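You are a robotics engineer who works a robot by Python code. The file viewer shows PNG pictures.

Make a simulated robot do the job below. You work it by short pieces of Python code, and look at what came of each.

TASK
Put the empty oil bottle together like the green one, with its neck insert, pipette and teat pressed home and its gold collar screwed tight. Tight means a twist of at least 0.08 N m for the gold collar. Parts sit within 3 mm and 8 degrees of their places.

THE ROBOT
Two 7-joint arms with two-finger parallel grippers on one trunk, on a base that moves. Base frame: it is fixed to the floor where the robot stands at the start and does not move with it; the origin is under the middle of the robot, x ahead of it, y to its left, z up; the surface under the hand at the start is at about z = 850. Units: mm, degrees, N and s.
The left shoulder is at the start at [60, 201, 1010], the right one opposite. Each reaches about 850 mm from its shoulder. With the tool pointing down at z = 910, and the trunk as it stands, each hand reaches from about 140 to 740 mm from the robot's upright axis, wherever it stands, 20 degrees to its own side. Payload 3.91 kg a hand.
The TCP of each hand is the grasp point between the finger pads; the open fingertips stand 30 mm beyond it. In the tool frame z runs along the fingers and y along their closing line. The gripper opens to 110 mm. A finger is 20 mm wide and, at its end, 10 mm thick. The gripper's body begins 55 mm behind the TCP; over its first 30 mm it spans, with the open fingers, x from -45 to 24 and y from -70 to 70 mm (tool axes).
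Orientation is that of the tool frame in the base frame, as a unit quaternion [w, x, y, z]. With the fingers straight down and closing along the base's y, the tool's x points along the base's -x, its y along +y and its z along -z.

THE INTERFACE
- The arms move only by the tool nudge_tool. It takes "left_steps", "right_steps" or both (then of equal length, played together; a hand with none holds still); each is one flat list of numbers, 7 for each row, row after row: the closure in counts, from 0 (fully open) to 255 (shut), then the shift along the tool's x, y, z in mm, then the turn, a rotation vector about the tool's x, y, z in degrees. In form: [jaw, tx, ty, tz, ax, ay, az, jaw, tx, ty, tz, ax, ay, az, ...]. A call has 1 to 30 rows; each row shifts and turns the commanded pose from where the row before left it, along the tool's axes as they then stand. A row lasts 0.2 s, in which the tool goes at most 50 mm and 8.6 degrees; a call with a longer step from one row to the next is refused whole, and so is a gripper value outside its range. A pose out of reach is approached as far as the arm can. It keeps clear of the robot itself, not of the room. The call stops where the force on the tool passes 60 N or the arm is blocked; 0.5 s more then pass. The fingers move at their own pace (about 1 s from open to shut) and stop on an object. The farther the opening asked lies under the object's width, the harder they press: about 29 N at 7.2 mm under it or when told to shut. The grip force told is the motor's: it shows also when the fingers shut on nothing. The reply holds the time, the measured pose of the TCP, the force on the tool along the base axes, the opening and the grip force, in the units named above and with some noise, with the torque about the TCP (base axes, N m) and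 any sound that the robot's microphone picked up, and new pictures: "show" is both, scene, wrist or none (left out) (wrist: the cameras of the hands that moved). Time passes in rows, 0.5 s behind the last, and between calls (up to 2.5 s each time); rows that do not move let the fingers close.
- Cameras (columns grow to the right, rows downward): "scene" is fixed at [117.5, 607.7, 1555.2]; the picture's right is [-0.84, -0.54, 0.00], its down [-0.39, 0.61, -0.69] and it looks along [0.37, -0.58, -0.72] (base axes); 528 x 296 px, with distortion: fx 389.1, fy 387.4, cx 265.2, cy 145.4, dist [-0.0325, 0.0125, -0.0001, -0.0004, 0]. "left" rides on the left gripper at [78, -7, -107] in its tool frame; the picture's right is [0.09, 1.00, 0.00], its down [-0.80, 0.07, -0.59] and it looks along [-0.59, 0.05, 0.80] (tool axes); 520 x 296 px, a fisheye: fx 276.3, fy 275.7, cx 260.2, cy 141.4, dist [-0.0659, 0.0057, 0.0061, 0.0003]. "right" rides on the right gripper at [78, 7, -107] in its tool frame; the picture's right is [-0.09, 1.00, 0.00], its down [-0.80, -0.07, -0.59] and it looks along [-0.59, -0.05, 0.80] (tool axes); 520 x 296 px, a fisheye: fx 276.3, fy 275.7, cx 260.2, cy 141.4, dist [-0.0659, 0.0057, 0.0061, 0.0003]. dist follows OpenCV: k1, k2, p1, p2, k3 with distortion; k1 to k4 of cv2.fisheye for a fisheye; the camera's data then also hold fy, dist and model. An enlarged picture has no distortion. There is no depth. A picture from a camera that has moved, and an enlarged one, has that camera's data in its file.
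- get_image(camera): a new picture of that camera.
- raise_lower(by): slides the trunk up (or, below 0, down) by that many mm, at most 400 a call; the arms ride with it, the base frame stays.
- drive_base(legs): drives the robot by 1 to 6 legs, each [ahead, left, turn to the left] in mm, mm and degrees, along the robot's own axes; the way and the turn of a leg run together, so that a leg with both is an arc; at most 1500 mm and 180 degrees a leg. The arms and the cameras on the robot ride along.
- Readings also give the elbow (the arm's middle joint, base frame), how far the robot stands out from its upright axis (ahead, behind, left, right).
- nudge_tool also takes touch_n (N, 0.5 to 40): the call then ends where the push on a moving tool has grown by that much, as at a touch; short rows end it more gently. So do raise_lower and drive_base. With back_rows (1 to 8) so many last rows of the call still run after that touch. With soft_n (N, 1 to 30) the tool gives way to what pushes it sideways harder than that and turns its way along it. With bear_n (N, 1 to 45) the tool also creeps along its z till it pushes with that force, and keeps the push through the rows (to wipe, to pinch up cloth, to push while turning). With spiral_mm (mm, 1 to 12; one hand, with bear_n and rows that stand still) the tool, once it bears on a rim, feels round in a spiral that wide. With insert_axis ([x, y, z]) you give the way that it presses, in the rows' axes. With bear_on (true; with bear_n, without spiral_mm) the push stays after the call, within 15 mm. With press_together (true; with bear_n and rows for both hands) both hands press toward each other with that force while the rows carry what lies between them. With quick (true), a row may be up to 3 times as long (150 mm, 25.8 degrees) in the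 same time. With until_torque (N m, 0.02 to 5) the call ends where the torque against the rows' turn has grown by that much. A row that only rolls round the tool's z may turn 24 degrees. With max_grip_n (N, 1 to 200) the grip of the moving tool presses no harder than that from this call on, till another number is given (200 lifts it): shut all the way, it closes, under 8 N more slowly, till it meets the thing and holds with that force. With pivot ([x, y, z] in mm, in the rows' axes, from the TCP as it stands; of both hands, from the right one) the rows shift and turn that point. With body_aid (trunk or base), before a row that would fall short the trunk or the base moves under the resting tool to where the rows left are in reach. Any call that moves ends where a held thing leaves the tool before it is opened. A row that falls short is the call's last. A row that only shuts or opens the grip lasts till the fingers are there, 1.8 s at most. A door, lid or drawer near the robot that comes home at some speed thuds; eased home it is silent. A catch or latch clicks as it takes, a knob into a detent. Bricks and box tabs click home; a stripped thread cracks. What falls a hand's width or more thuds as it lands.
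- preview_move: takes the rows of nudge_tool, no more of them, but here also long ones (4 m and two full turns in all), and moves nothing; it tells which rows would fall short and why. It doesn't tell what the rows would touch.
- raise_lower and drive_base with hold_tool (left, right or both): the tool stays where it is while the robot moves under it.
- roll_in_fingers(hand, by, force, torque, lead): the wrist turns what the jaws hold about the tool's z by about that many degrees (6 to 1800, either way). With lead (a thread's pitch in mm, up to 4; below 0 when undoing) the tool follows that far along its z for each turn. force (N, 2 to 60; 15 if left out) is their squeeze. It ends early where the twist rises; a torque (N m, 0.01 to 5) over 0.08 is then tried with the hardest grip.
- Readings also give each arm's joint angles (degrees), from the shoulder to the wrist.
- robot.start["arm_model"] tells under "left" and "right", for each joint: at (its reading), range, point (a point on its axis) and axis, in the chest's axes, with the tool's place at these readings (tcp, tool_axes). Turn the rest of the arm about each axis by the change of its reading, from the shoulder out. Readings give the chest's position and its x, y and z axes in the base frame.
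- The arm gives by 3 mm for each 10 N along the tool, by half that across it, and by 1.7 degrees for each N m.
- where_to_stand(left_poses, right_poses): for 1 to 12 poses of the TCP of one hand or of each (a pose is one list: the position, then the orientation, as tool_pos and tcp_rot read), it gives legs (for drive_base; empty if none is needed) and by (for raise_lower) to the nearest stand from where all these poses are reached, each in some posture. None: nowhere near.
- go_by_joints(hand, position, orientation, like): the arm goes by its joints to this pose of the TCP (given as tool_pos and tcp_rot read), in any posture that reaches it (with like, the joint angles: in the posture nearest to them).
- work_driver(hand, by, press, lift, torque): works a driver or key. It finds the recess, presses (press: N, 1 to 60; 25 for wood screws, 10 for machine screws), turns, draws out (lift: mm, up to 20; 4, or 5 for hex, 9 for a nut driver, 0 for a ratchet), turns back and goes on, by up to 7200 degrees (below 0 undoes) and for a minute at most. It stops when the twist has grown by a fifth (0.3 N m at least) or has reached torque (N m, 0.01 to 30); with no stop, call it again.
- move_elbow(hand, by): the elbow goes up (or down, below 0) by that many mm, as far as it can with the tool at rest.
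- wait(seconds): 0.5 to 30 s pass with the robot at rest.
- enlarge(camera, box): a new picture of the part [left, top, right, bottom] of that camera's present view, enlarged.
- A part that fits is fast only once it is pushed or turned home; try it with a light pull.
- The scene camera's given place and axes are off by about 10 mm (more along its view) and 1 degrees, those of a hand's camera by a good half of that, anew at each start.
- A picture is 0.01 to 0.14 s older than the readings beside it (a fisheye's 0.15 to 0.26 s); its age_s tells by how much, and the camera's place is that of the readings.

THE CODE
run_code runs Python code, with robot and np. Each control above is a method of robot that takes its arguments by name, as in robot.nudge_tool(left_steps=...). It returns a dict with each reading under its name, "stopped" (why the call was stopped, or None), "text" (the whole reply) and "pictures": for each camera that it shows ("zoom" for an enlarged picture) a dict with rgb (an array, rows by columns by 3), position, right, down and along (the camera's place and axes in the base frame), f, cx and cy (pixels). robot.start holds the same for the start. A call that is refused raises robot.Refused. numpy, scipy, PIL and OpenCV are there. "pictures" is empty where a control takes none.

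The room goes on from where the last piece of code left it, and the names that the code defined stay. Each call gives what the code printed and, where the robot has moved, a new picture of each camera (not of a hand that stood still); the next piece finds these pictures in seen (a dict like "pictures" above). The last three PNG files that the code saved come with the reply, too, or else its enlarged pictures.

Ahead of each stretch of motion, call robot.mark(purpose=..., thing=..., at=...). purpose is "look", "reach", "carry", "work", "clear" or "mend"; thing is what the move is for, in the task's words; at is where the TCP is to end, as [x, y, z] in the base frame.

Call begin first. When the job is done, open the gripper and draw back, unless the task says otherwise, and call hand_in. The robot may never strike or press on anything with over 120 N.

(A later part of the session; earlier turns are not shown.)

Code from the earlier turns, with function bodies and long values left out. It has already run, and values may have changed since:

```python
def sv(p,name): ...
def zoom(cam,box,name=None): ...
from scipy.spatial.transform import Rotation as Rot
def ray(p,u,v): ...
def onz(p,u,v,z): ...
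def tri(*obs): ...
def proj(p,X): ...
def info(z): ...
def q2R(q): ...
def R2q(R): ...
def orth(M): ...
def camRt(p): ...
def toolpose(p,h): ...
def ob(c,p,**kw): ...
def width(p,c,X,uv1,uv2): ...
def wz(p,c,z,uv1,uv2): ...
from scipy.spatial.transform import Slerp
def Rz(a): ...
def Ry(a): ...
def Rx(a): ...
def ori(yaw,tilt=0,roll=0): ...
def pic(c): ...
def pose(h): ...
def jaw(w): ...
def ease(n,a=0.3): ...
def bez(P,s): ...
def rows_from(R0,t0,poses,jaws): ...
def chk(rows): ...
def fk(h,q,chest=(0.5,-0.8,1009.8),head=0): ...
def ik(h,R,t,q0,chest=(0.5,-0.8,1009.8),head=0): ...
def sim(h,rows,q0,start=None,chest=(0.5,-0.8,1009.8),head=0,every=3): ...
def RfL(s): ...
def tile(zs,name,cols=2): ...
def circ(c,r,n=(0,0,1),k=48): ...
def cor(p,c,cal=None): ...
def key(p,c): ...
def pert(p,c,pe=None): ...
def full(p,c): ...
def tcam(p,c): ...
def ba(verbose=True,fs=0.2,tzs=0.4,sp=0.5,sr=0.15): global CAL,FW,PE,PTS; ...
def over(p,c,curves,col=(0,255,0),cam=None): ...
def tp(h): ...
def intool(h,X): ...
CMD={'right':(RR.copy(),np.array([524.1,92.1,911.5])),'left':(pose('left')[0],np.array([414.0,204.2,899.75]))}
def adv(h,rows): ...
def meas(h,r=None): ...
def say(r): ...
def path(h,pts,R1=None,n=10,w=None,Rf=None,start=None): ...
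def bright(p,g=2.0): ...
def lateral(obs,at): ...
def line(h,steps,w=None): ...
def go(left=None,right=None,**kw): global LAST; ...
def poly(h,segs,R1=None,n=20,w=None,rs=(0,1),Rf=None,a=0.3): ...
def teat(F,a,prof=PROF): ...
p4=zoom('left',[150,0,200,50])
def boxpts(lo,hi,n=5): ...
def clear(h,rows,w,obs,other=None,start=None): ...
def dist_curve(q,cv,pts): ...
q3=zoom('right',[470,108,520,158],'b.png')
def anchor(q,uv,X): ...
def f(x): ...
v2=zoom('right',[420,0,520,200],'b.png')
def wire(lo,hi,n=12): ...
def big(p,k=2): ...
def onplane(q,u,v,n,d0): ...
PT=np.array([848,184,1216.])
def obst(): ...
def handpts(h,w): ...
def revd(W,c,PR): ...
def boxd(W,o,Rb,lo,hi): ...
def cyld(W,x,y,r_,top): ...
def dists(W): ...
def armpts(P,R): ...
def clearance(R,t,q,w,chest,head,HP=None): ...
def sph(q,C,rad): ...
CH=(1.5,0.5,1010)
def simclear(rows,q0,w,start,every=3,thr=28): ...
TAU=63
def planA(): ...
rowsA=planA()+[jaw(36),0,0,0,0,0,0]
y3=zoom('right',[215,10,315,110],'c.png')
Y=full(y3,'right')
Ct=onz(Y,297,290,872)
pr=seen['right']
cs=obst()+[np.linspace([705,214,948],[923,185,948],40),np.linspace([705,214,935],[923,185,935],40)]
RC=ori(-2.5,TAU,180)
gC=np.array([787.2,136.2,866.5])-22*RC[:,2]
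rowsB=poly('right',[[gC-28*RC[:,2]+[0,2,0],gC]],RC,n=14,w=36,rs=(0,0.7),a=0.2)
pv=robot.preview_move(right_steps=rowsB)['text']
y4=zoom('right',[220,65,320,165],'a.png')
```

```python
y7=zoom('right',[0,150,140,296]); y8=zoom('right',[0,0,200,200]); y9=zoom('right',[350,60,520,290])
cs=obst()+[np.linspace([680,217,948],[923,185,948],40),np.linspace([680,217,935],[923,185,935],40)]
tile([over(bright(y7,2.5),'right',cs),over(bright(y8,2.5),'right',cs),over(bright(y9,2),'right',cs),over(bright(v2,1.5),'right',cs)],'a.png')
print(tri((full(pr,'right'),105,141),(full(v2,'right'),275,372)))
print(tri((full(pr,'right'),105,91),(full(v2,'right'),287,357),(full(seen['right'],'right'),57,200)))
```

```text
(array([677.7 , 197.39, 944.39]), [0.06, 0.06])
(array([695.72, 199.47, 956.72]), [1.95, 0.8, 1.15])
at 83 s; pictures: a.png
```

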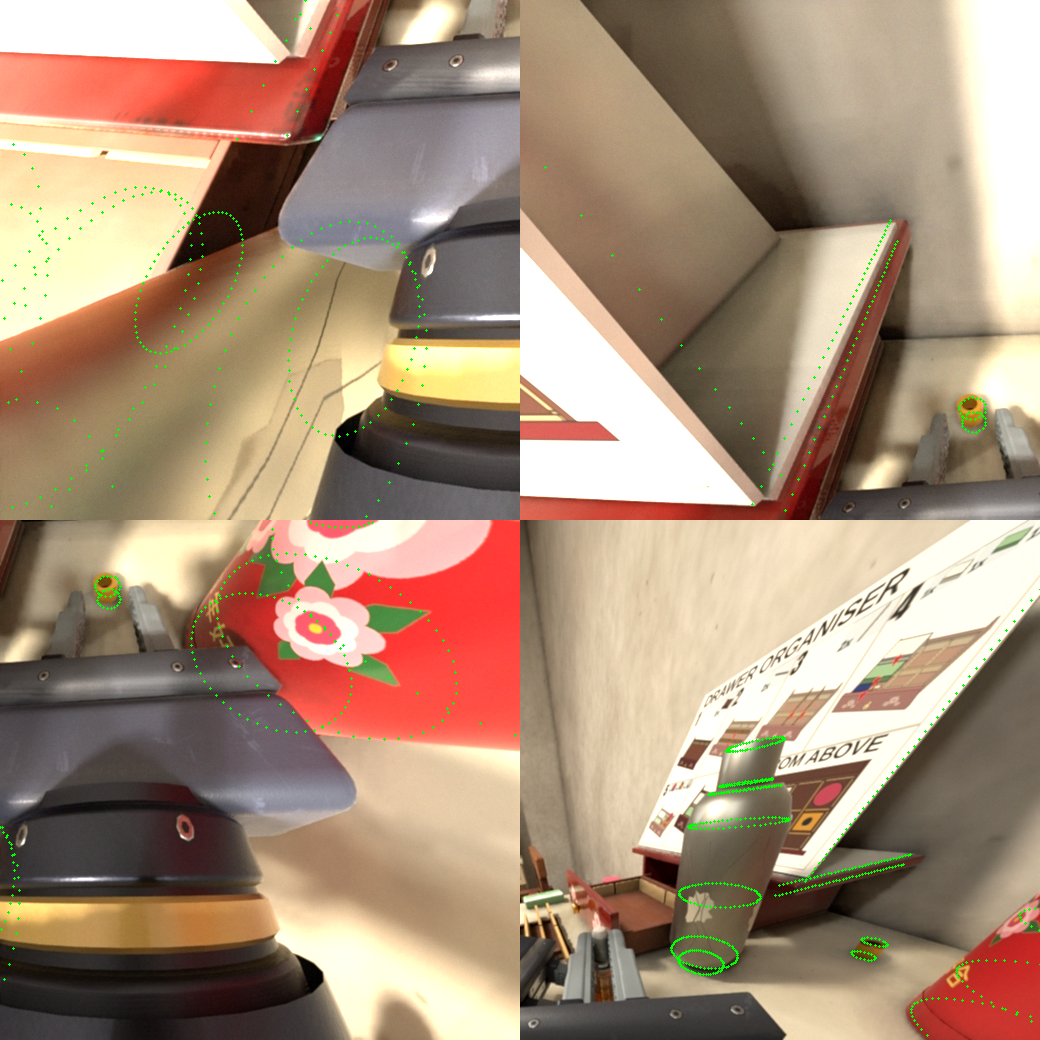

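```python
Y8=full(y8,'right'); PRc=full(pr,'right')
print('side foot',onz(PRc,110,177,851),onz(PRc,199,5,851),onz(Y8,364,340,851),onz(Y8,318,493,851))
print('plate lower edge',onz(Y8,390,235,944),onz(Y8,292,515,944),onz(full(y7,'right'),320,139,944),'top',onz(Y8,386,220,956),onz(full(y7,'right'),287,136,956))
PB=np.array([695.7,199.5,956.]); ez=(PT-PB)/np.linalg.norm(PT-PB); ey=Rz(-7.5)[:,1]; ey=ey-ez*(ey@ez); ey/=np.linalg.norm(ey); RPo=np.array([np.cross(ey,ez),ey,ez]).T
_d=dists
def dists(W):
    D=_d(W); D['plate']=boxd(W,np.array([676,195.5,943.]),Rz(-7.5),[0,0,0],[230,400,14]); D['dresser']=boxd(W,np.array([683,202,851.]),Rz(-7.5),[0,0,0],[220,400,93]); return D
c=clearance(*CMD['right'],LAST['right_joint angles'],36,CH,0); print({k:round(v,1) for k,v in c.items() if v<30})
for TAU in (63,66,69):
  for yaw in (-1,0,1,2):
    R=ori(yaw,TAU,180); t=np.array([787.2,136.2,865.5])-22*R[:,2]; q,e=ik('right',R,t,LAST['right_joint angles'],CH)
    c=clearance(R,t,q,36,CH,0); print(TAU,yaw,{k:round(v,1) for k,v in c.items() if v<25})
print(onz(full(y4,'right'),236,127,870.7))
```

```text
side foot [687.73 263.79 851.  ] [903.85 232.6  851.  ] [915.64 232.78 851.  ] [729.37 253.98 851.  ]
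plate lower edge [901.55 169.36 944.  ] [693.87 195.36 944.  ] [678.18 198.39 944.  ] top [888.13 167.77 956.  ] [679.52 195.73 956.  ]
{'flask': 14.5, 'vase': 15.7, 'poster': 15.0, 'plate': -0.0, 'dresser': 6.0}
63 -1 {'flask': 10.4, 'vase': 13.9, 'poster': 15.9, 'plate': 2.0, 'dresser': 4.6}
63 0 {'flask': 9.2, 'vase': 17.4, 'poster': 17.1, 'plate': 3.9, 'dresser': 5.7}
63 1 {'flask': 7.9, 'vase': 20.9, 'poster': 18.3, 'plate': 5.5, 'dresser': 6.9}
63 2 {'flask': 6.7, 'vase': 24.4, 'poster': 19.7, 'plate': 7.1, 'dresser': 8.0}
66 -1 {'flask': 10.4, 'vase': 16.4, 'poster': 21.6, 'plate': 5.3, 'dresser': 4.9}
66 0 {'flask': 9.2, 'vase': 20.0, 'poster': 22.6, 'plate': 6.4, 'dresser': 6.1}
66 1 {'flask': 8.0, 'vase': 23.6, 'poster': 23.8, 'plate': 7.9, 'dresser': 7.3}
66 2 {'flask': 6.7, 'poster': 24.8, 'plate': 9.5, 'dresser': 8.5}
69 -1 {'flask': 10.4, 'vase': 17.8, 'plate': 10.7, 'dresser': 5.3}
69 0 {'flask': 9.2, 'vase': 21.4, 'plate': 11.4, 'dresser': 6.5}
69 1 {'flask': 7.9, 'vase': 24.9, 'plate': 12.4, 'dresser': 7.7}
69 2 {'flask': 6.7, 'plate': 13.6, 'dresser': 9.0}
[788.95 137.87 870.7 ]
at 83 s; pictures: none, as the robot has not moved
```

```python
def dists(W):
    D=_d(W); D['plate']=boxd(W,np.array([676,195.5,943.]),Rz(-7.5),[0,0,0],[230,400,14]); D['dresser']=boxd(W,np.array([683,258,851.]),Rz(-7.5),[0,0,0],[220,400,93]); return D
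CMD['right']=(ori(-2.3,63,180),np.array([739.9,137.0,889.4]))
TAU=68; RC=ori(-1.5,TAU,180); gC=np.array([787.6,136.5,866.3])-22*RC[:,2]
t=CMD['right'][1].copy()
rowsB=poly('right',[[t+[2,-2.5,-6],gC-14*RC[:,2],gC]],RC,n=9,w=36,rs=(0,0.7),a=0.2)
q,e=simclear(rowsB,LAST['right_joint angles'],36,CMD['right'],every=1)
robot.mark(purpose='reach',thing='gold collar',at=[float(x) for x in gC])
r=go(right=rowsB+[jaw(36),0,0,0,0,0,0]*3,touch_n=4)
y4=zoom('right',[220,75,320,175],'a.png'); y5=zoom('left',[130,0,330,120],'b.png')
```

```text
0 [741. 136. 888.] [-15.  93.  55.  42.  40. -58.  83.] 0.0 elb z 1026.0 {'flask': 13, 'vase': 17, 'poster': 17, 'plate': 2, 'table': 14}
1 [743. 136. 885.] [-15.  93.  54.  42.  39. -57.  84.] 0.0 elb z 1024.0 {'flask': 12, 'vase': 18, 'poster': 19, 'plate': 3, 'table': 12}
2 [747. 136. 883.] [-15.  94.  54.  41.  38. -56.  85.] 0.0 elb z 1021.0 {'flask': 12, 'vase': 18, 'poster': 21, 'plate': 3, 'table': 10}
3 [751. 136. 881.] [-15.  94.  53.  40.  36. -55.  86.] 0.0 elb z 1018.0 {'flask': 11, 'vase': 19, 'poster': 22, 'plate': 3, 'table': 9}
4 [754. 137. 880.] [-16.  95.  53.  39.  35. -54.  87.] 0.0 elb z 1016.0 {'flask': 11, 'vase': 18, 'poster': 23, 'plate': 5, 'table': 8}
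5 [758. 137. 878.] [-16.  95.  52.  38.  35. -53.  87.] 0.0 elb z 1013.0 {'flask': 11, 'vase': 17, 'poster': 24, 'plate': 6, 'table': 7}
6 [762. 137. 877.] [-17.  96.  53.  36.  35. -52.  86.] 0.0 elb z 1010.0 {'flask': 11, 'vase': 17, 'poster': 24, 'plate': 6, 'table': 5}
7 [766. 137. 875.] [-17.  97.  53.  34.  35. -51.  86.] 0.0 elb z 1008.0 {'flask': 11, 'vase': 16, 'poster': 24, 'plate': 7, 'table': 4}
8 [767. 137. 875.] [-17.  97.  53.  33.  35. -51.  85.] 0.0 elb z 1007.0 {'flask': 11, 'vase': 16, 'poster': 24, 'plate': 8, 'table': 3}
worst {'flask': 11, 'vase': 16, 'poster': 17, 'plate': 2, 'table': 3}
clock: 85.1
left_tool_pos: [415.5, 204.3, 901.0]
left_tcp_rot: [0.203, 0.728, -0.242, 0.608]
left_wrist_force: [-0.3, -0.9, -0.4]
left_mean force: [0.0, -0.09, -0.4]
left_torque: [-0.03, 0.01, -0.02]
left_grip_width: 36.2
left_grasp_force: 16.5
left_joint angles: [29.3, 33.7, -7.7, 137.3, 108.7, 69.2, -6.3]
right_tool_pos: [768.0, 136.6, 874.0]
right_tcp_rot: [0.007, 0.83, -0.009, 0.557]
right_wrist_force: [0.3, 0.2, 1.0]
right_mean force: [0.29, 0.2, -0.48]
right_torque: [-0.01, 0.0, -0.02]
right_grip_width: 36.2
right_grasp_force: 0.2
right_joint angles: [-16.7, 96.1, 52.6, 34.5, 35.3, -51.2, 85.5]
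robot x, y, heading: [1.6, -0.6, 0.1]
right cmd [767.21 137.03 874.54] meas-cmd [ 0.79 -0.52 -0.03] [-0.03  0.25  0.18]
at 85 s; pictures: scene, right, a.png, b.png
```

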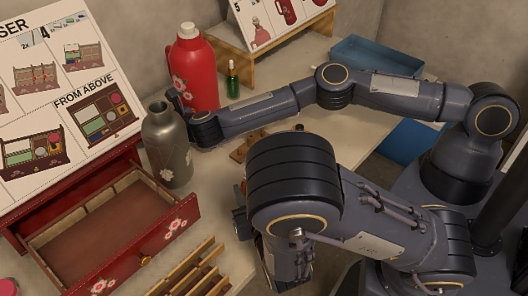

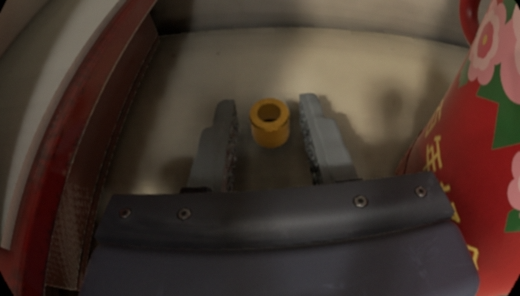

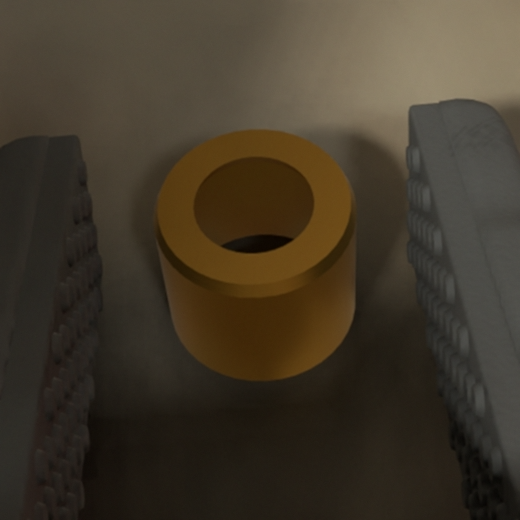

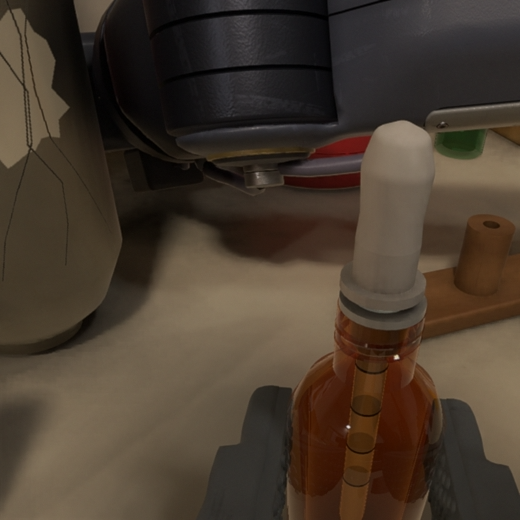

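```python
Ct=onz(full(y4,'right'),254,206,870.7); ct=intool('right',Ct); print(Ct,ct,wz(y4,'right',869.5,(155,219),(357,209)))
r=go(right=[jaw(36),0,float(np.clip(ct[1],-1,1)),0,0,0,0]+[255,0,0,0,0,0,0]*3,max_grip_n=20)
y10=zoom('right',[220,75,320,175],'a.png')
```

```text
[788.31 135.45 870.7 ] [ 3.68  0.51 20.45] 22.589200643433895
clock: 86.6
left_tool_pos: [415.5, 204.3, 901.0]
left_tcp_rot: [0.203, 0.728, -0.242, 0.608]
left_wrist_force: [0.4, -0.5, -0.3]
left_mean force: [0.22, 0.0, 0.14]
left_torque: [-0.02, 0.0, -0.07]
left_grip_width: 36.2
left_grasp_force: 16.7
left_joint angles: [29.3, 33.7, -7.7, 137.3, 108.7, 69.2, -6.3]
right_tool_pos: [767.0, 136.1, 875.0]
right_tcp_rot: [0.007, 0.83, -0.009, 0.557]
right_wrist_force: [0.5, 0.0, 0.6]
right_mean force: [-0.4, 0.1, 0.27]
right_torque: [0.0, 0.0, 0.01]
right_grip_width: 22.1
right_grasp_force: 18.6
right_joint angles: [-16.6, 96.0, 52.6, 34.8, 35.3, -51.3, 85.6]
robot x, y, heading: [1.6, -0.6, 0.1]
right cmd [767.2  136.52 874.54] meas-cmd [-0.09 -0.25  0.24] [-0.04  0.19  0.21]
at 87 s; pictures: scene, right, a.png
```

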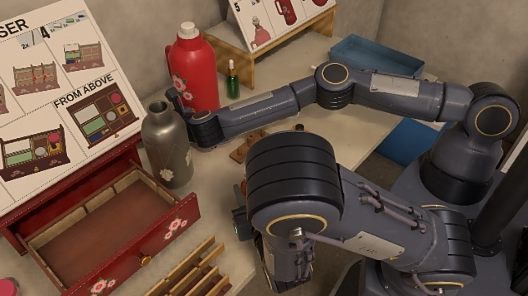

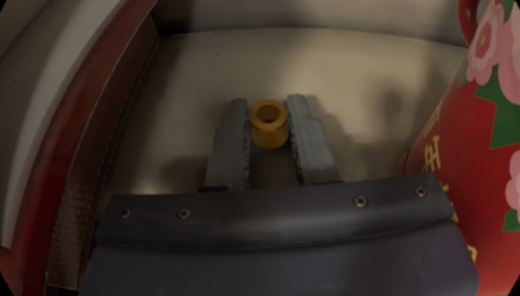

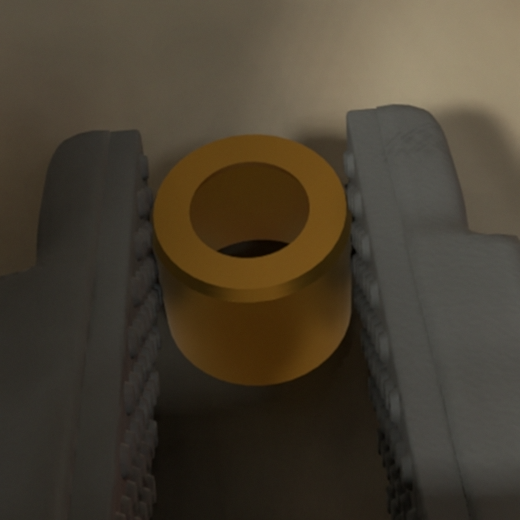

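```python
ct=np.array([3.3,0,20.3])
RQ=ori(55,TAU,180); hovC=np.array([424.5,196.2,998.5])-RQ@ct
t=CMD['right'][1].copy(); save=CMD['right']
R1=ori(9,TAU,180)
rowsC=poly('right',[[t+[-3,0,5],[735,136,881],[700,131,895]]],R1,n=14,rs=(0.15,1.0),a=0.15)
q,e=simclear(rowsC,LAST['right_joint angles'],22,CMD['right'],every=2)
CMD['right']=e
rowsD=poly('right',[[[640,122,920],[540,110,1010],hovC+[10,-25,25],hovC]],RQ,n=22,rs=(0.15,0.95))
print(chk(rowsD)); q,e=simclear(rowsD,q,22,e,every=3)
CMD['right']=save
```

```text
0 [766. 137. 876.] [-17.  96.  53.  34.  35. -51.  86.] 0.0 elb z 1009.0 {'flask': 11, 'vase': 17, 'poster': 24, 'plate': 7, 'table': 4}
2 [755. 136. 879.] [-16.  95.  52.  39.  34. -54.  88.] 0.0 elb z 1015.0 {'flask': 10, 'vase': 19, 'poster': 25, 'plate': 7, 'table': 8}
4 [744. 136. 882.] [-13.  93.  52.  45.  33. -55.  89.] 0.0 elb z 1022.0 {'flask': 10, 'vase': 21, 'poster': 28, 'plate': 10, 'table': 10}
6 [733. 135. 884.] [-11.  91.  52.  51.  33. -55.  90.] 0.0 elb z 1028.0 {'flask': 10, 'vase': 18, 'plate': 14, 'table': 13}
8 [723. 134. 887.] [ -9.  89.  52.  57.  32. -55.  91.] 0.0 elb z 1034.0 {'flask': 11, 'vase': 19, 'plate': 17, 'peg': 27, 'table': 16}
10 [712. 133. 891.] [ -7.  87.  52.  61.  31. -55.  91.] 0.0 elb z 1040.0 {'flask': 13, 'vase': 23, 'plate': 22, 'table': 19}
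12 [702. 131. 894.] [ -6.  86.  52.  65.  31. -56.  92.] 0.0 elb z 1045.0 {'flask': 17, 'vase': 25, 'table': 23}
13 [700. 131. 895.] [ -6.  86.  52.  66.  31. -56.  92.] 0.0 elb z 1046.0 {'flask': 18, 'vase': 25, 'table': 23}
worst {'flask': 10, 'vase': 17, 'poster': 24, 'plate': 5, 'peg': 27, 'table': 4}
(22, np.float64(19.1), np.float64(4.2))
0 [698. 131. 896.] [ -6.  86.  52.  67.  31. -56.  92.] 0.0 elb z 1047.0 {'flask': 19, 'vase': 25, 'table': 24}
3 [670. 127. 910.] [ -4.  82.  53.  74.  31. -61.  94.] 0.0 elb z 1061.0 {'vase': 25}
6 [624. 124. 938.] [ -1.  77.  55.  87.  32. -64.  94.] 0.0 elb z 1087.0 {}
9 [574. 126. 967.] [  3.  70.  58.  99.  34. -59.  92.] 0.0 elb z 1112.0 {}
12 [522. 133. 991.] [  7.  65.  62. 108.  37. -50.  88.] 0.0 elb z 1134.0 {}
15 [ 470.  146. 1008.] [  9.  61.  65. 113.  41. -43.  84.] 0.0 elb z 1150.0 {}
18 [ 425.  167. 1011.] [  7.  61.  66. 117.  42. -41.  84.] 0.0 elb z 1154.0 {'dropper': 15}
21 [ 413.  180. 1003.] [  4.  63.  66. 117.  40. -44.  85.] 0.0 elb z 1147.0 {'dropper': 8}
worst {'flask': 19, 'vase': 24, 'dropper': 8, 'table': 24}
at 87 s; pictures: none, as the robot has not moved
```

```python
o,d=ray(full(y5,'left'),399,130); s=np.linalg.norm(np.array([424.5,196.2])-o[:2])/np.linalg.norm(d[:2]); TT=o+s*d; print('teat top',TT)
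assert TT[2]<976
robot.mark(purpose='carry',thing='gold collar',at=[float(hovC[0]),float(hovC[1]),958.])
r=go(right=rowsC,touch_n=4)
if not r['stopped']:
    rowsD=poly('right',[[[640,122,920],[540,110,1010],hovC+[10,-25,25],hovC]],RQ,n=22,rs=(0.15,0.95))
    r=go(right=rowsD+[255,0,0,0,0,0,0]*2)
c1=zoom('right',[215,80,325,190]); c2=zoom('left',[215,0,335,120])
tile([bright(c1,1.5),bright(c2,1.5)],'a.png')
```

```text
teat top [425.08 196.84 972.26]
clock: 90.1
left_tool_pos: [415.6, 204.3, 901.0]
left_tcp_rot: [0.203, 0.728, -0.241, 0.608]
left_wrist_force: [-0.3, -0.1, 1.1]
left_torque: [0.0, 0.04, 0.06]
left_grip_width: 36.2
left_grasp_force: 16.7
left_joint angles: [29.3, 33.7, -7.7, 137.3, 108.7, 69.2, -6.3]
right_tool_pos: [700.4, 130.3, 895.1]
right_tcp_rot: [-0.041, 0.827, 0.065, 0.557]
right_wrist_force: [0.9, 0.6, -0.5]
right_torque: [0.02, -0.04, -0.01]
right_grip_width: 22.1
right_grasp_force: 18.1
right_joint angles: [-5.7, 85.1, 51.7, 66.6, 30.9, -56.3, 92.1]
robot x, y, heading: [1.6, -0.6, 0.1]
right cmd [700. 131. 895.] meas-cmd [ 1.06 -0.41 -0.58] [-0.29  0.01 -0.13]
clock: 95.1
left_tool_pos: [415.5, 204.1, 901.1]
left_tcp_rot: [0.203, 0.728, -0.241, 0.608]
left_wrist_force: [0.2, -0.3, -0.6]
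left_mean force: [-0.43, 0.07, -0.38]
left_torque: [0.02, 0.02, -0.01]
left_grip_width: 36.2
left_grasp_force: 17.1
left_joint angles: [29.3, 33.9, -7.7, 137.2, 108.7, 69.2, -6.3]
right_tool_pos: [414.3, 178.5, 1004.6]
right_tcp_rot: [-0.258, 0.735, 0.383, 0.497]
right_wrist_force: [0.3, 0.1, 0.4]
right_mean force: [0.22, -0.07, -0.14]
right_torque: [0.0, 0.0, -0.02]
right_grip_width: 22.1
right_grasp_force: 18.1
right_joint angles: [4.4, 62.4, 65.8, 117.7, 39.2, -44.3, 86.0]
robot x, y, heading: [1.6, -0.6, 0.1]
right cmd [ 413.    179.77 1003.04] meas-cmd [ 0.86 -1.23  0.17] [ 0.04 -0.13  0.03]
at 95 s; pictures: scene, right, a.png
```

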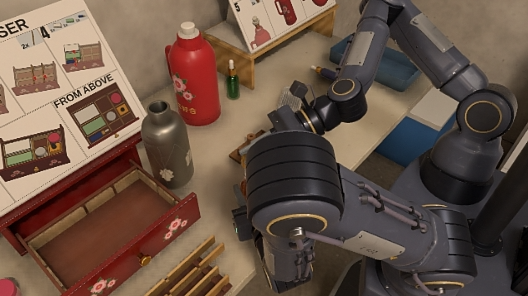

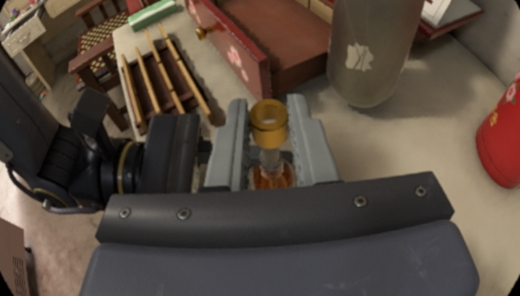

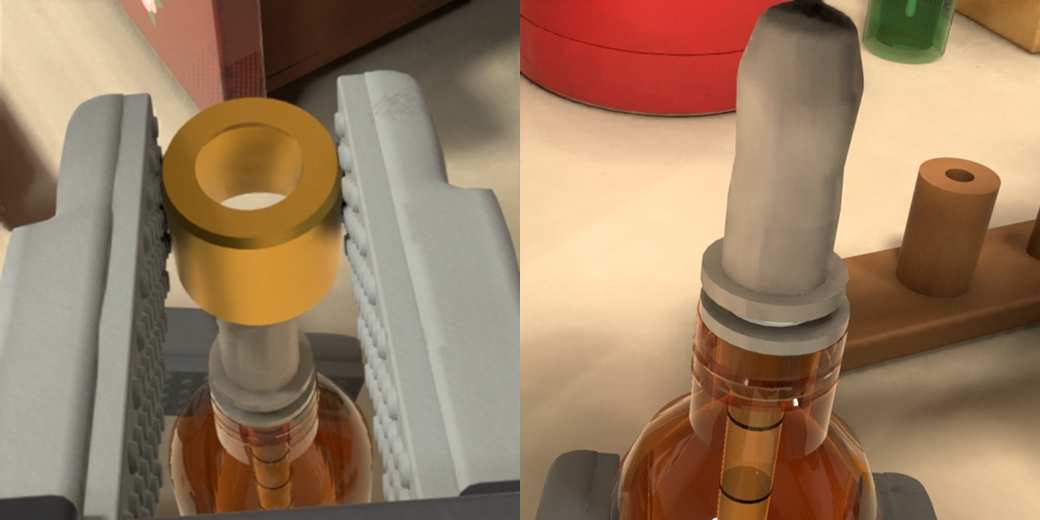

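```python
A=full(c1,'right'); Rm,tm=pose('right')
Ctop=onz(A,249,167,(tm+Rm@ct)[2]); Tf=onz(A,262,366,947)
print(Ctop,Tf,Ctop-Tf, tm+Rm@ct)
cs=[circ(Ctop,6.7),circ(Ctop-[0,0,1.2],11.3),circ(Ctop-[0,0,19.7],11.3),circ(Tf,8.1),circ(Tf-[0,0,5.7],8.6)]
tile([over(bright(c1,1.5),'right',cs)],'a.png',1)
```

```text
[424.74 195.08 997.34] [423.7  195.25 947.  ] [ 1.03 -0.17 50.34] [424.91 195.04 997.34]
at 95 s; pictures: a.png
```

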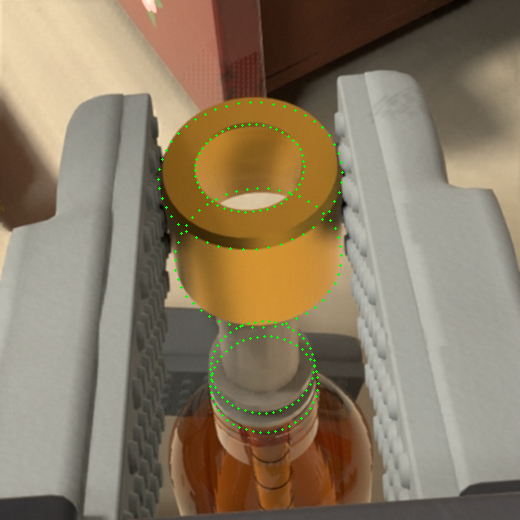

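```python
r=go(right=line('right',[[-0.5,0.2,-3],[-0.3,0.1,-5],[0,0,-5],[0,0,-4],[0,0,-2],[0,0,0],[0,0,0]]),touch_n=3)
c1=zoom('right',[215,80,325,190]); c2=zoom('left',[215,0,335,120])
tile([bright(c1,1.5),bright(c2,1.5)],'a.png')
```

```text
clock: 96.7
left_tool_pos: [415.5, 204.1, 901.0]
left_tcp_rot: [0.203, 0.729, -0.242, 0.608]
left_wrist_force: [-0.7, 0.5, 0.1]
left_mean force: [-0.11, -0.12, 0.16]
left_torque: [-0.01, 0.01, -0.01]
left_grip_width: 36.2
left_grasp_force: 17.1
left_joint angles: [29.3, 33.9, -7.7, 137.2, 108.7, 69.2, -6.3]
right_tool_pos: [412.6, 179.8, 984.7]
right_tcp_rot: [-0.258, 0.735, 0.384, 0.496]
right_wrist_force: [-0.1, -0.6, -0.9]
right_mean force: [0.17, -0.28, -0.18]
right_torque: [0.0, 0.05, 0.02]
right_grip_width: 22.1
right_grasp_force: 18.1
right_joint angles: [4.8, 65.3, 64.5, 118.4, 35.1, -45.7, 87.3]
robot x, y, heading: [1.6, -0.6, 0.1]
right cmd [412.2  180.07 984.04] meas-cmd [0.31 0.05 0.61] [-0.02 -0.1   0.08]
at 97 s; pictures: scene, right, a.png
```

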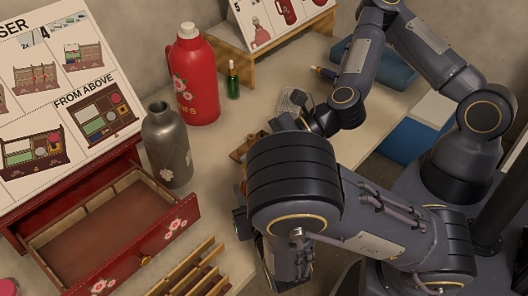

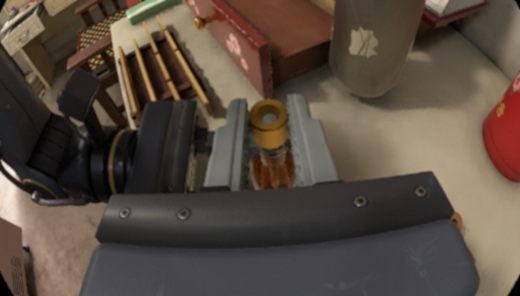

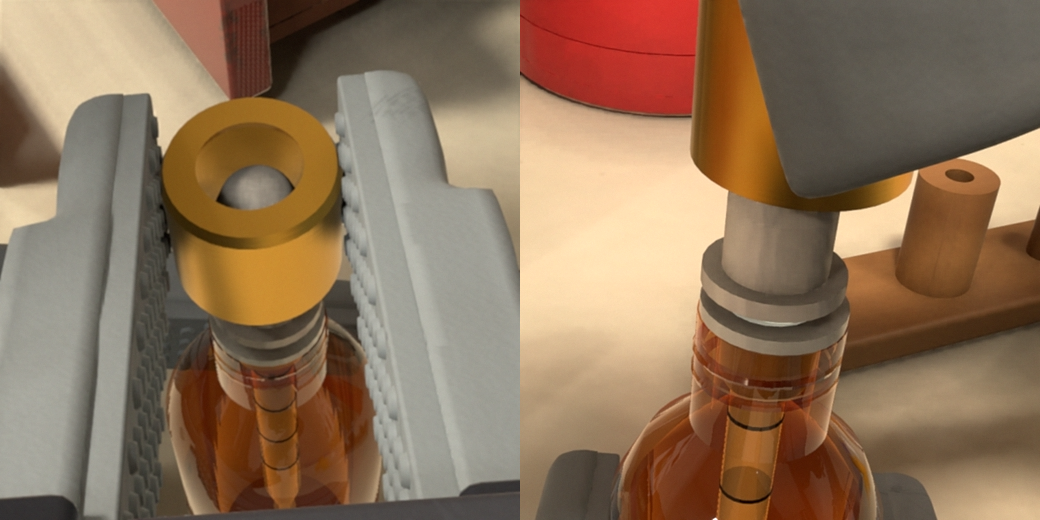

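```python
A=full(c1,'right');B=full(c2,'left'); at=[424.5,196,950]
print('to neck',lateral([(A,(249,167),(270,335)),(B,(281.5,165),(252,317))],at))
print('to teat',lateral([(A,(249,167),(255,190)),(B,(281.5,165),(279.5,78))],at))
Nk=onz(B,252,317,943); print(Nk)
Cb=Nk+[0,0,16.3]
Nr=onz(A,270,328,943)
tile([over(bright(c1,1.5),'right',[circ(Nr,8.5),circ(Nr+[0,0,36],6.7)]),over(bright(c2,1.5),'left',[circ(Nk,8.5)]+[circ(Cb+[0,0,k],11.3,k=80) for k in (0,5,10,15)])],'a.png')
```

```text
lateral [ 0.72 -0.87]
to neck [-1.04 -0.24]
lateral [ 0.47 -1.4 ]
to teat [-1.15 -0.85]
[421.15 198.76 943.  ]
at 97 s; pictures: a.png
```

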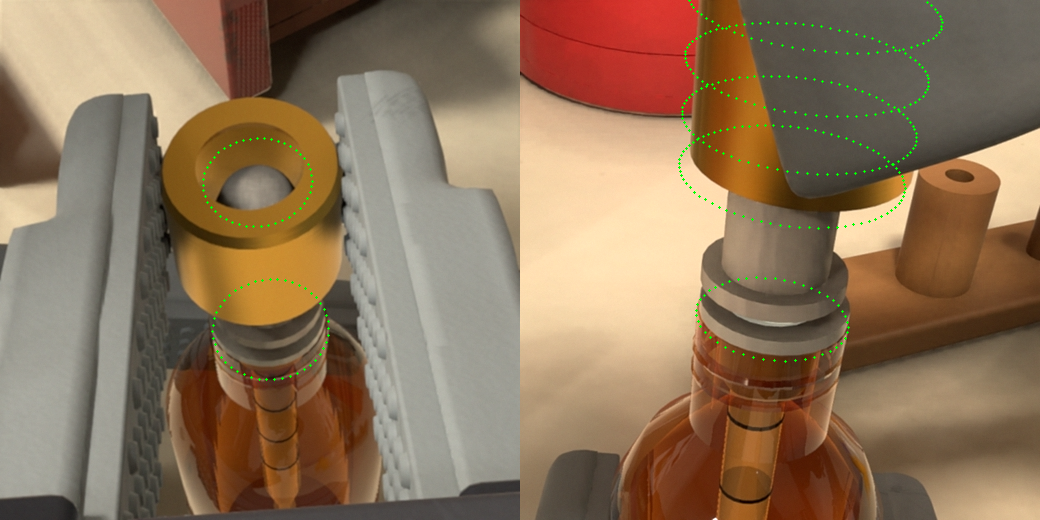

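```python
r=go(right=line('right',[[1.1,0.55,-1.5],[0,0,-3],[0,0,-3],[0,0,-3],[0,-0.1,-3],[0,-0.1,-3],[0,0,-2.5]]+[[0,0,-1.8]]*7+[[0,0,0]]*2),touch_n=3.5)
c1=zoom('right',[215,80,325,190]); c2=zoom('left',[215,0,335,120])
tile([bright(c1,1.5),bright(c2,1.5)],'a.png')
```

```text
clock: 99.7
left_tool_pos: [415.6, 204.2, 901.0]
left_tcp_rot: [0.204, 0.728, -0.241, 0.608]
left_wrist_force: [0.7, 1.1, -0.7]
left_torque: [-0.05, 0.04, 0.0]
left_grip_width: 36.2
left_grasp_force: 16.6
left_joint angles: [29.3, 33.7, -7.7, 137.2, 108.7, 69.2, -6.1]
right_tool_pos: [413.7, 180.2, 961.5]
right_tcp_rot: [-0.259, 0.735, 0.383, 0.497]
right_wrist_force: [-0.6, -0.9, 0.0]
right_torque: [0.04, 0.02, 0.0]
right_grip_width: 22.1
right_grasp_force: 18.4
right_joint angles: [5.9, 69.6, 63.3, 118.9, 30.2, -47.2, 87.8]
robot x, y, heading: [1.6, -0.6, 0.1]
stopped in row 12 (right hand): the force on the tool changed by as much as was asked; the commanded pose now lies on the row's line, as far along as the tool got
right cmd reset; was [413.3  180.42 952.44]
right cmd [413.09 179.83 960.81] meas-cmd [0. 0. 0.] [ 0.1  -0.14  0.05]
at 100 s; pictures: scene, right, a.png
```

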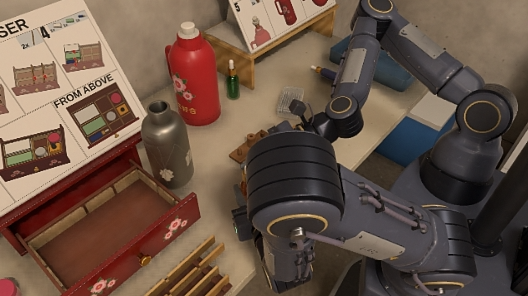

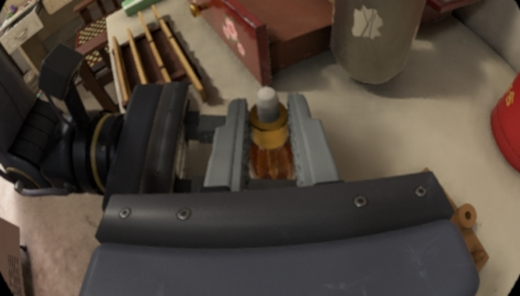

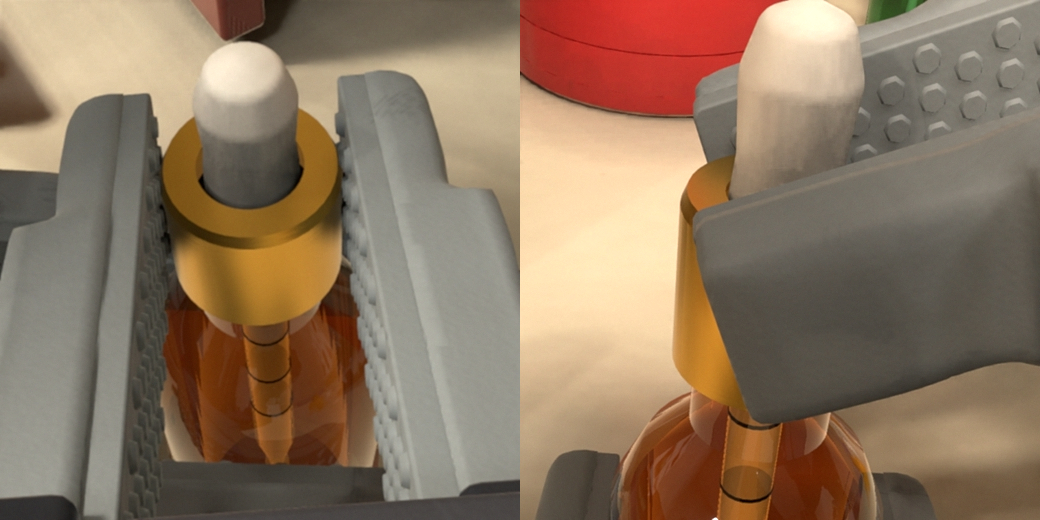

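```python
R0,t0=CMD['right']; Cc=t0+R0@ct; print('collar top',Cc)
AX=np.array([424.6,196.3])
RS=ori(55,0,180); tS=np.array([AX[0],AX[1],968.5])
piv0=t0+R0@np.array([0,0,22.]); piv1=tS+RS@np.array([0,0,22.])
sl=Slerp([0,1],Rot.from_matrix([R0,RS])); poses=[]
for s in np.clip(ease(14),0,1):
    R=sl(s).as_matrix(); poses.append((R,piv0+(piv1-piv0)*s-R@np.array([0,0,22.])))
rowsE=rows_from(R0,t0,poses,[jaw(36)]*14); print(chk(rowsE))
print(robot.preview_move(right_steps=rowsE)['text'])
q,e=simclear(rowsE,LAST['right_joint angles'],36,CMD['right'],every=3,thr=50)
```

```text
collar top [424.59 196.26 956.27]
(14, np.float64(2.2), np.float64(6.2))
every row is in reach
0 [413. 180. 961.] [  5.  69.  63. 118.  33. -46.  87.] 0.0 elb z 1115.0 {'bottle': 15, 'dropper': 9, 'left': 31}
3 [415. 182. 965.] [ -2.  60.  61. 111.  65. -43.  70.] 0.0 elb z 1170.0 {'bottle': 13, 'dropper': 9, 'left': 31}
6 [418. 186. 968.] [ -8.  62.  64.  96.  95. -57.  44.] 0.0 elb z 1171.0 {'bottle': 12, 'dropper': 9, 'left': 28}
9 [421. 192. 969.] [-16.  68.  63.  78. 109. -78.  30.] 0.0 elb z 1162.0 {'bottle': 13, 'dropper': 9, 'left': 26}
12 [424. 196. 969.] [-24.  73.  61.  61. 115. -93.  22.] 0.0 elb z 1150.0 {'bottle': 13, 'dropper': 9, 'left': 27}
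13 [425. 196. 968.] [-25.  73.  61.  60. 115. -95.  22.] 0.0 elb z 1148.0 {'bottle': 14, 'dropper': 9, 'left': 27}
worst {'bottle': 12, 'dropper': 9, 'left': 26}
at 100 s; pictures: scene
```

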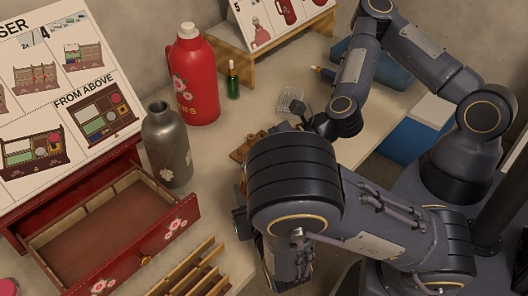

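```python
robot.mark(purpose='reach',thing='gold collar',at=[float(x) for x in tS])
r=go(right=[jaw(36),0,0,0,0,0,0]+rowsE+[jaw(36),0,0,0,0,0,0]*2)
c1=zoom('right',[215,70,325,180]); c2=zoom('left',[215,0,335,120])
tile([bright(c1,1.5),bright(c2,1.5)],'a.png')
print([l for l in r['text'].split('\n') if 'allow' in l])
```

```text
clock: 103.5
left_tool_pos: [415.5, 204.3, 901.0]
left_tcp_rot: [0.203, 0.728, -0.241, 0.608]
left_wrist_force: [0.3, 0.8, -0.5]
left_mean force: [0.08, 0.09, -0.06]
left_torque: [0.01, -0.03, 0.02]
left_grip_width: 36.2
left_grasp_force: 17.1
left_joint angles: [29.2, 33.7, -7.7, 137.3, 108.8, 69.1, -6.3]
right_tool_pos: [424.9, 195.2, 969.0]
right_tcp_rot: [0.001, 0.887, 0.461, -0.001]
right_wrist_force: [0.4, 0.4, -0.3]
right_mean force: [0.18, 0.14, 0.14]
right_torque: [0.01, 0.01, -0.01]
right_grip_width: 36.0
right_grasp_force: 0.2
right_joint angles: [-26.5, 70.0, 54.5, 60.7, 121.1, -91.4, 20.6]
robot x, y, heading: [1.6, -0.6, 0.1]
right cmd [424.6 196.3 968.5] meas-cmd [-0.28 -0.92 -0.68] [-0.1  -0.04 -0.01]
["right joints allow a turn about the tool's z of: [160.0, -190.0]"]
at 104 s; pictures: scene, right, a.png
```

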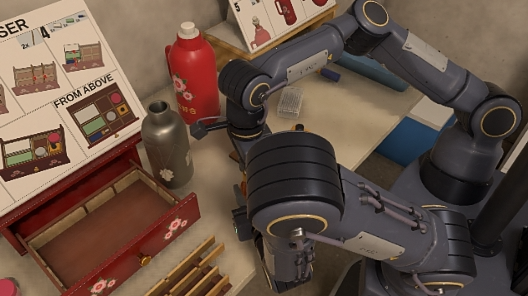

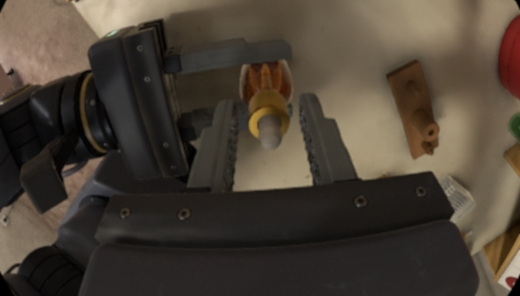

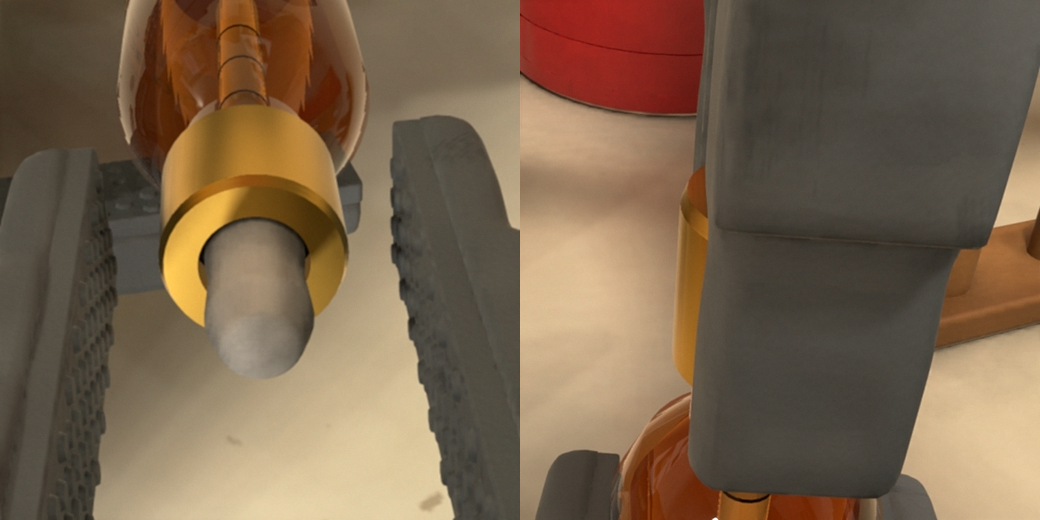

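```python
Tc=tcam(c1,'right')
for z in (11,12,13,14): print(z,onz(Tc,254.5,265,z),np.linalg.norm(onz(Tc,160,268,z+1)-onz(Tc,349,252,z+1)))
B=full(c2,'left')
# finger's outer lower edge (28 mm toward the left camera) and the collar's axis, as seen by the left camera
Rr_,tr_=CMD['right']
pl=Rr_[:,1]; sgn=np.sign((B['position']-tr_)@pl); d0=tr_@pl+sgn*27
e1_,e2_=onplane(B,172,440,pl,d0),onplane(B,392,460,pl,d0); print('finger',Rr_.T@(e1_-tr_),Rr_.T@(e2_-tr_))
print('neck',Rr_.T@(onplane(B,252,317,pl,tr_@pl)-tr_),'collar edge',Rr_.T@(onplane(B,153,352,pl,tr_@pl)-tr_),Rr_.T@(onplane(B,160,210,pl,tr_@pl)-tr_))
cs=[circ([2.0,0.3,13],6.7),circ([2.0,0.3,14.2],11.3),circ([2.0,0.3,32.7],11.3)]
tile([over(bright(c1,1.5),'right',cs,cam=Tc)],'a.png',1)
```

```text
11 [ 2.08  0.17 11.  ] 22.400213898024393
12 [ 1.44  0.16 12.  ] 22.580185991133714
13 [ 0.79  0.15 13.  ] 22.76015808424303
14 [ 0.15  0.13 14.  ] 22.940130177352348
finger [  8.95 -27.    25.54] [-12.63 -27.    26.45]
neck [-0.43  0.   28.09] collar edge [10.81  0.   33.66] [10.95  0.   16.  ]
at 104 s; pictures: a.png
```

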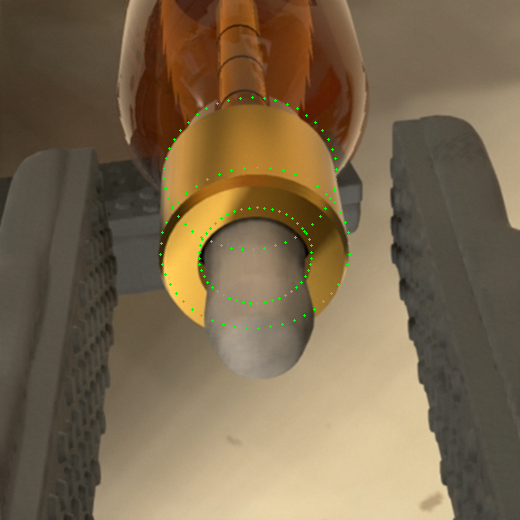

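```python
r=go(right=[jaw(30),1.2,0.15,1.5,0,0,0])
robot.mark(purpose='work',thing='gold collar',at=[425.3,197.2,962.])
r=robot.roll_in_fingers(hand='right',by=240,force=15,lead=3.0); LAST=r; print(r['text'])
c1=zoom('right',[215,70,325,180]); c2=zoom('left',[215,0,335,120])
tile([bright(c1,1.5),bright(c2,1.5)],'a.png')
```

```text
clock: 104.2
left_tool_pos: [415.5, 204.3, 901.0]
left_tcp_rot: [0.203, 0.728, -0.241, 0.608]
left_wrist_force: [0.0, 0.1, -1.2]
left_torque: [-0.03, 0.01, -0.01]
left_grip_width: 36.2
left_grasp_force: 17.2
left_joint angles: [29.2, 33.7, -7.7, 137.3, 108.8, 69.1, -6.2]
right_tool_pos: [426.6, 196.7, 967.5]
right_tcp_rot: [0.001, 0.887, 0.461, -0.001]
right_wrist_force: [-0.2, -0.3, 1.0]
right_torque: [0.0, 0.02, -0.02]
right_grip_width: 29.9
right_grasp_force: 0.1
right_joint angles: [-26.7, 70.4, 54.4, 60.1, 121.0, -91.6, 20.3]
robot x, y, heading: [1.6, -0.6, 0.1]
right cmd [425.41 197.2  967.  ] meas-cmd [0.85 0.3  0.29] [-0.12 -0.04 -0.06]
clock: 116.1
left_tool_pos: [415.6, 204.3, 901.0]
left_tcp_rot: [0.203, 0.728, -0.241, 0.608]
left_wrist_force: [0.0, -0.6, 0.8]
left_mean force: [-0.68, 0.39, -0.13]
left_torque: [0.01, 0.01, 0.0]
left_grip_width: 36.2
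left_grasp_force: 17.5
left_joint angles: [29.2, 33.7, -7.7, 137.3, 108.8, 69.1, -6.2]
left_elbow: [225.2, 384.2, 1241.4]
right_tool_pos: [425.0, 196.3, 964.7]
right_tcp_rot: [0.002, 0.999, -0.045, -0.001]
right_wrist_force: [0.0, -0.6, 0.2]
right_mean force: [0.33, -0.07, -0.2]
right_torque: [0.02, -0.01, 0.0]
right_grip_width: 35.2
right_grasp_force: 0.1
right_joint angles: [-29.9, 67.0, 45.0, 60.1, 129.0, -87.4, 77.8]
right_elbow: [330.8, -99.9, 1186.3]
trunk travel left (down, up): [-454.0, 136.0]
robot x, y, heading: [1.6, -0.6, 0.1]
stands out: [528.0, 287.0, 459.0, 295.0]
chest position: [2.8, 0.8, 1010.8]
chest axes: [[1.0, 0.0, -0.002], [0.0, 1.0, -0.0013], [0.002, 0.0013, 1.0]]
fingers rolled: 240.0
strokes: 3
at 116 s; pictures: scene, right, a.png
```

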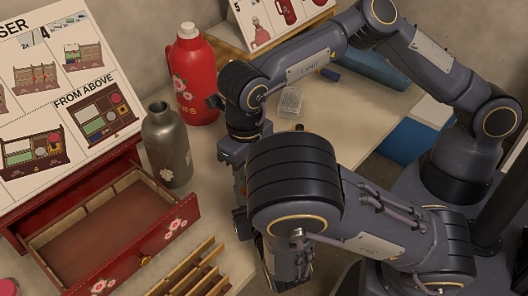

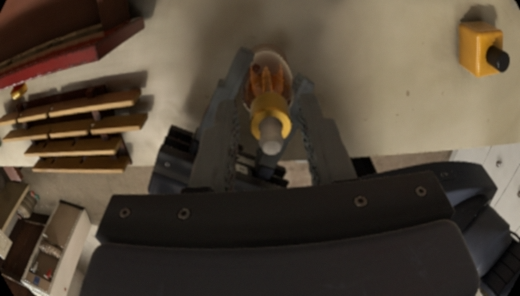

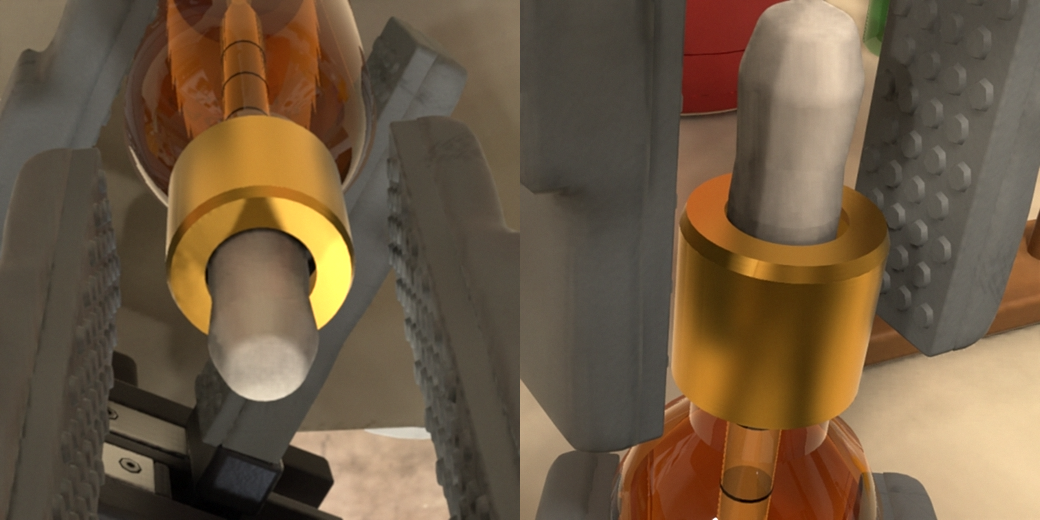

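```python
c2a=c2
r=robot.roll_in_fingers(hand='right',by=720,force=15,lead=3.0,torque=0.13); LAST=r; print(r['text'])
c1=zoom('right',[215,70,325,180]); c2=zoom('left',[215,0,335,120])
tile([bright(c1,1.5),bright(c2,1.5)],'a.png')
```

```text
clock: 150.6
left_tool_pos: [415.5, 204.4, 901.0]
left_tcp_rot: [0.203, 0.728, -0.241, 0.608]
left_wrist_force: [0.0, 0.7, 0.3]
left_mean force: [-0.07, -0.25, -0.07]
left_torque: [0.02, 0.0, -0.04]
left_grip_width: 36.2
left_grasp_force: 17.3
left_joint angles: [29.2, 33.7, -7.7, 137.2, 108.7, 69.1, -6.2]
left_elbow: [225.2, 384.2, 1241.4]
right_tool_pos: [422.8, 196.9, 962.9]
right_tcp_rot: [0.001, 0.455, 0.891, -0.001]
right_wrist_force: [0.2, -0.2, 0.6]
right_mean force: [0.44, 0.01, 0.36]
right_torque: [0.03, 0.01, -0.02]
right_grip_width: 35.7
right_grasp_force: 0.0
right_joint angles: [-25.3, 72.5, 59.0, 60.9, 116.8, -93.3, -48.8]
right_elbow: [353.1, -105.1, 1149.8]
trunk travel left (down, up): [-454.0, 136.0]
robot x, y, heading: [1.6, -0.6, 0.1]
stands out: [483.0, 287.0, 459.0, 293.0]
chest position: [2.8, 0.7, 1010.8]
chest axes: [[1.0, 0.0, -0.002], [0.0, 1.0, -0.0013], [0.002, 0.0013, 1.0]]
fingers rolled: 467.0
strokes: 6
stopped: the twist at the wrist rose to the torque asked for
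at 151 s; pictures: scene, right, a.png
```

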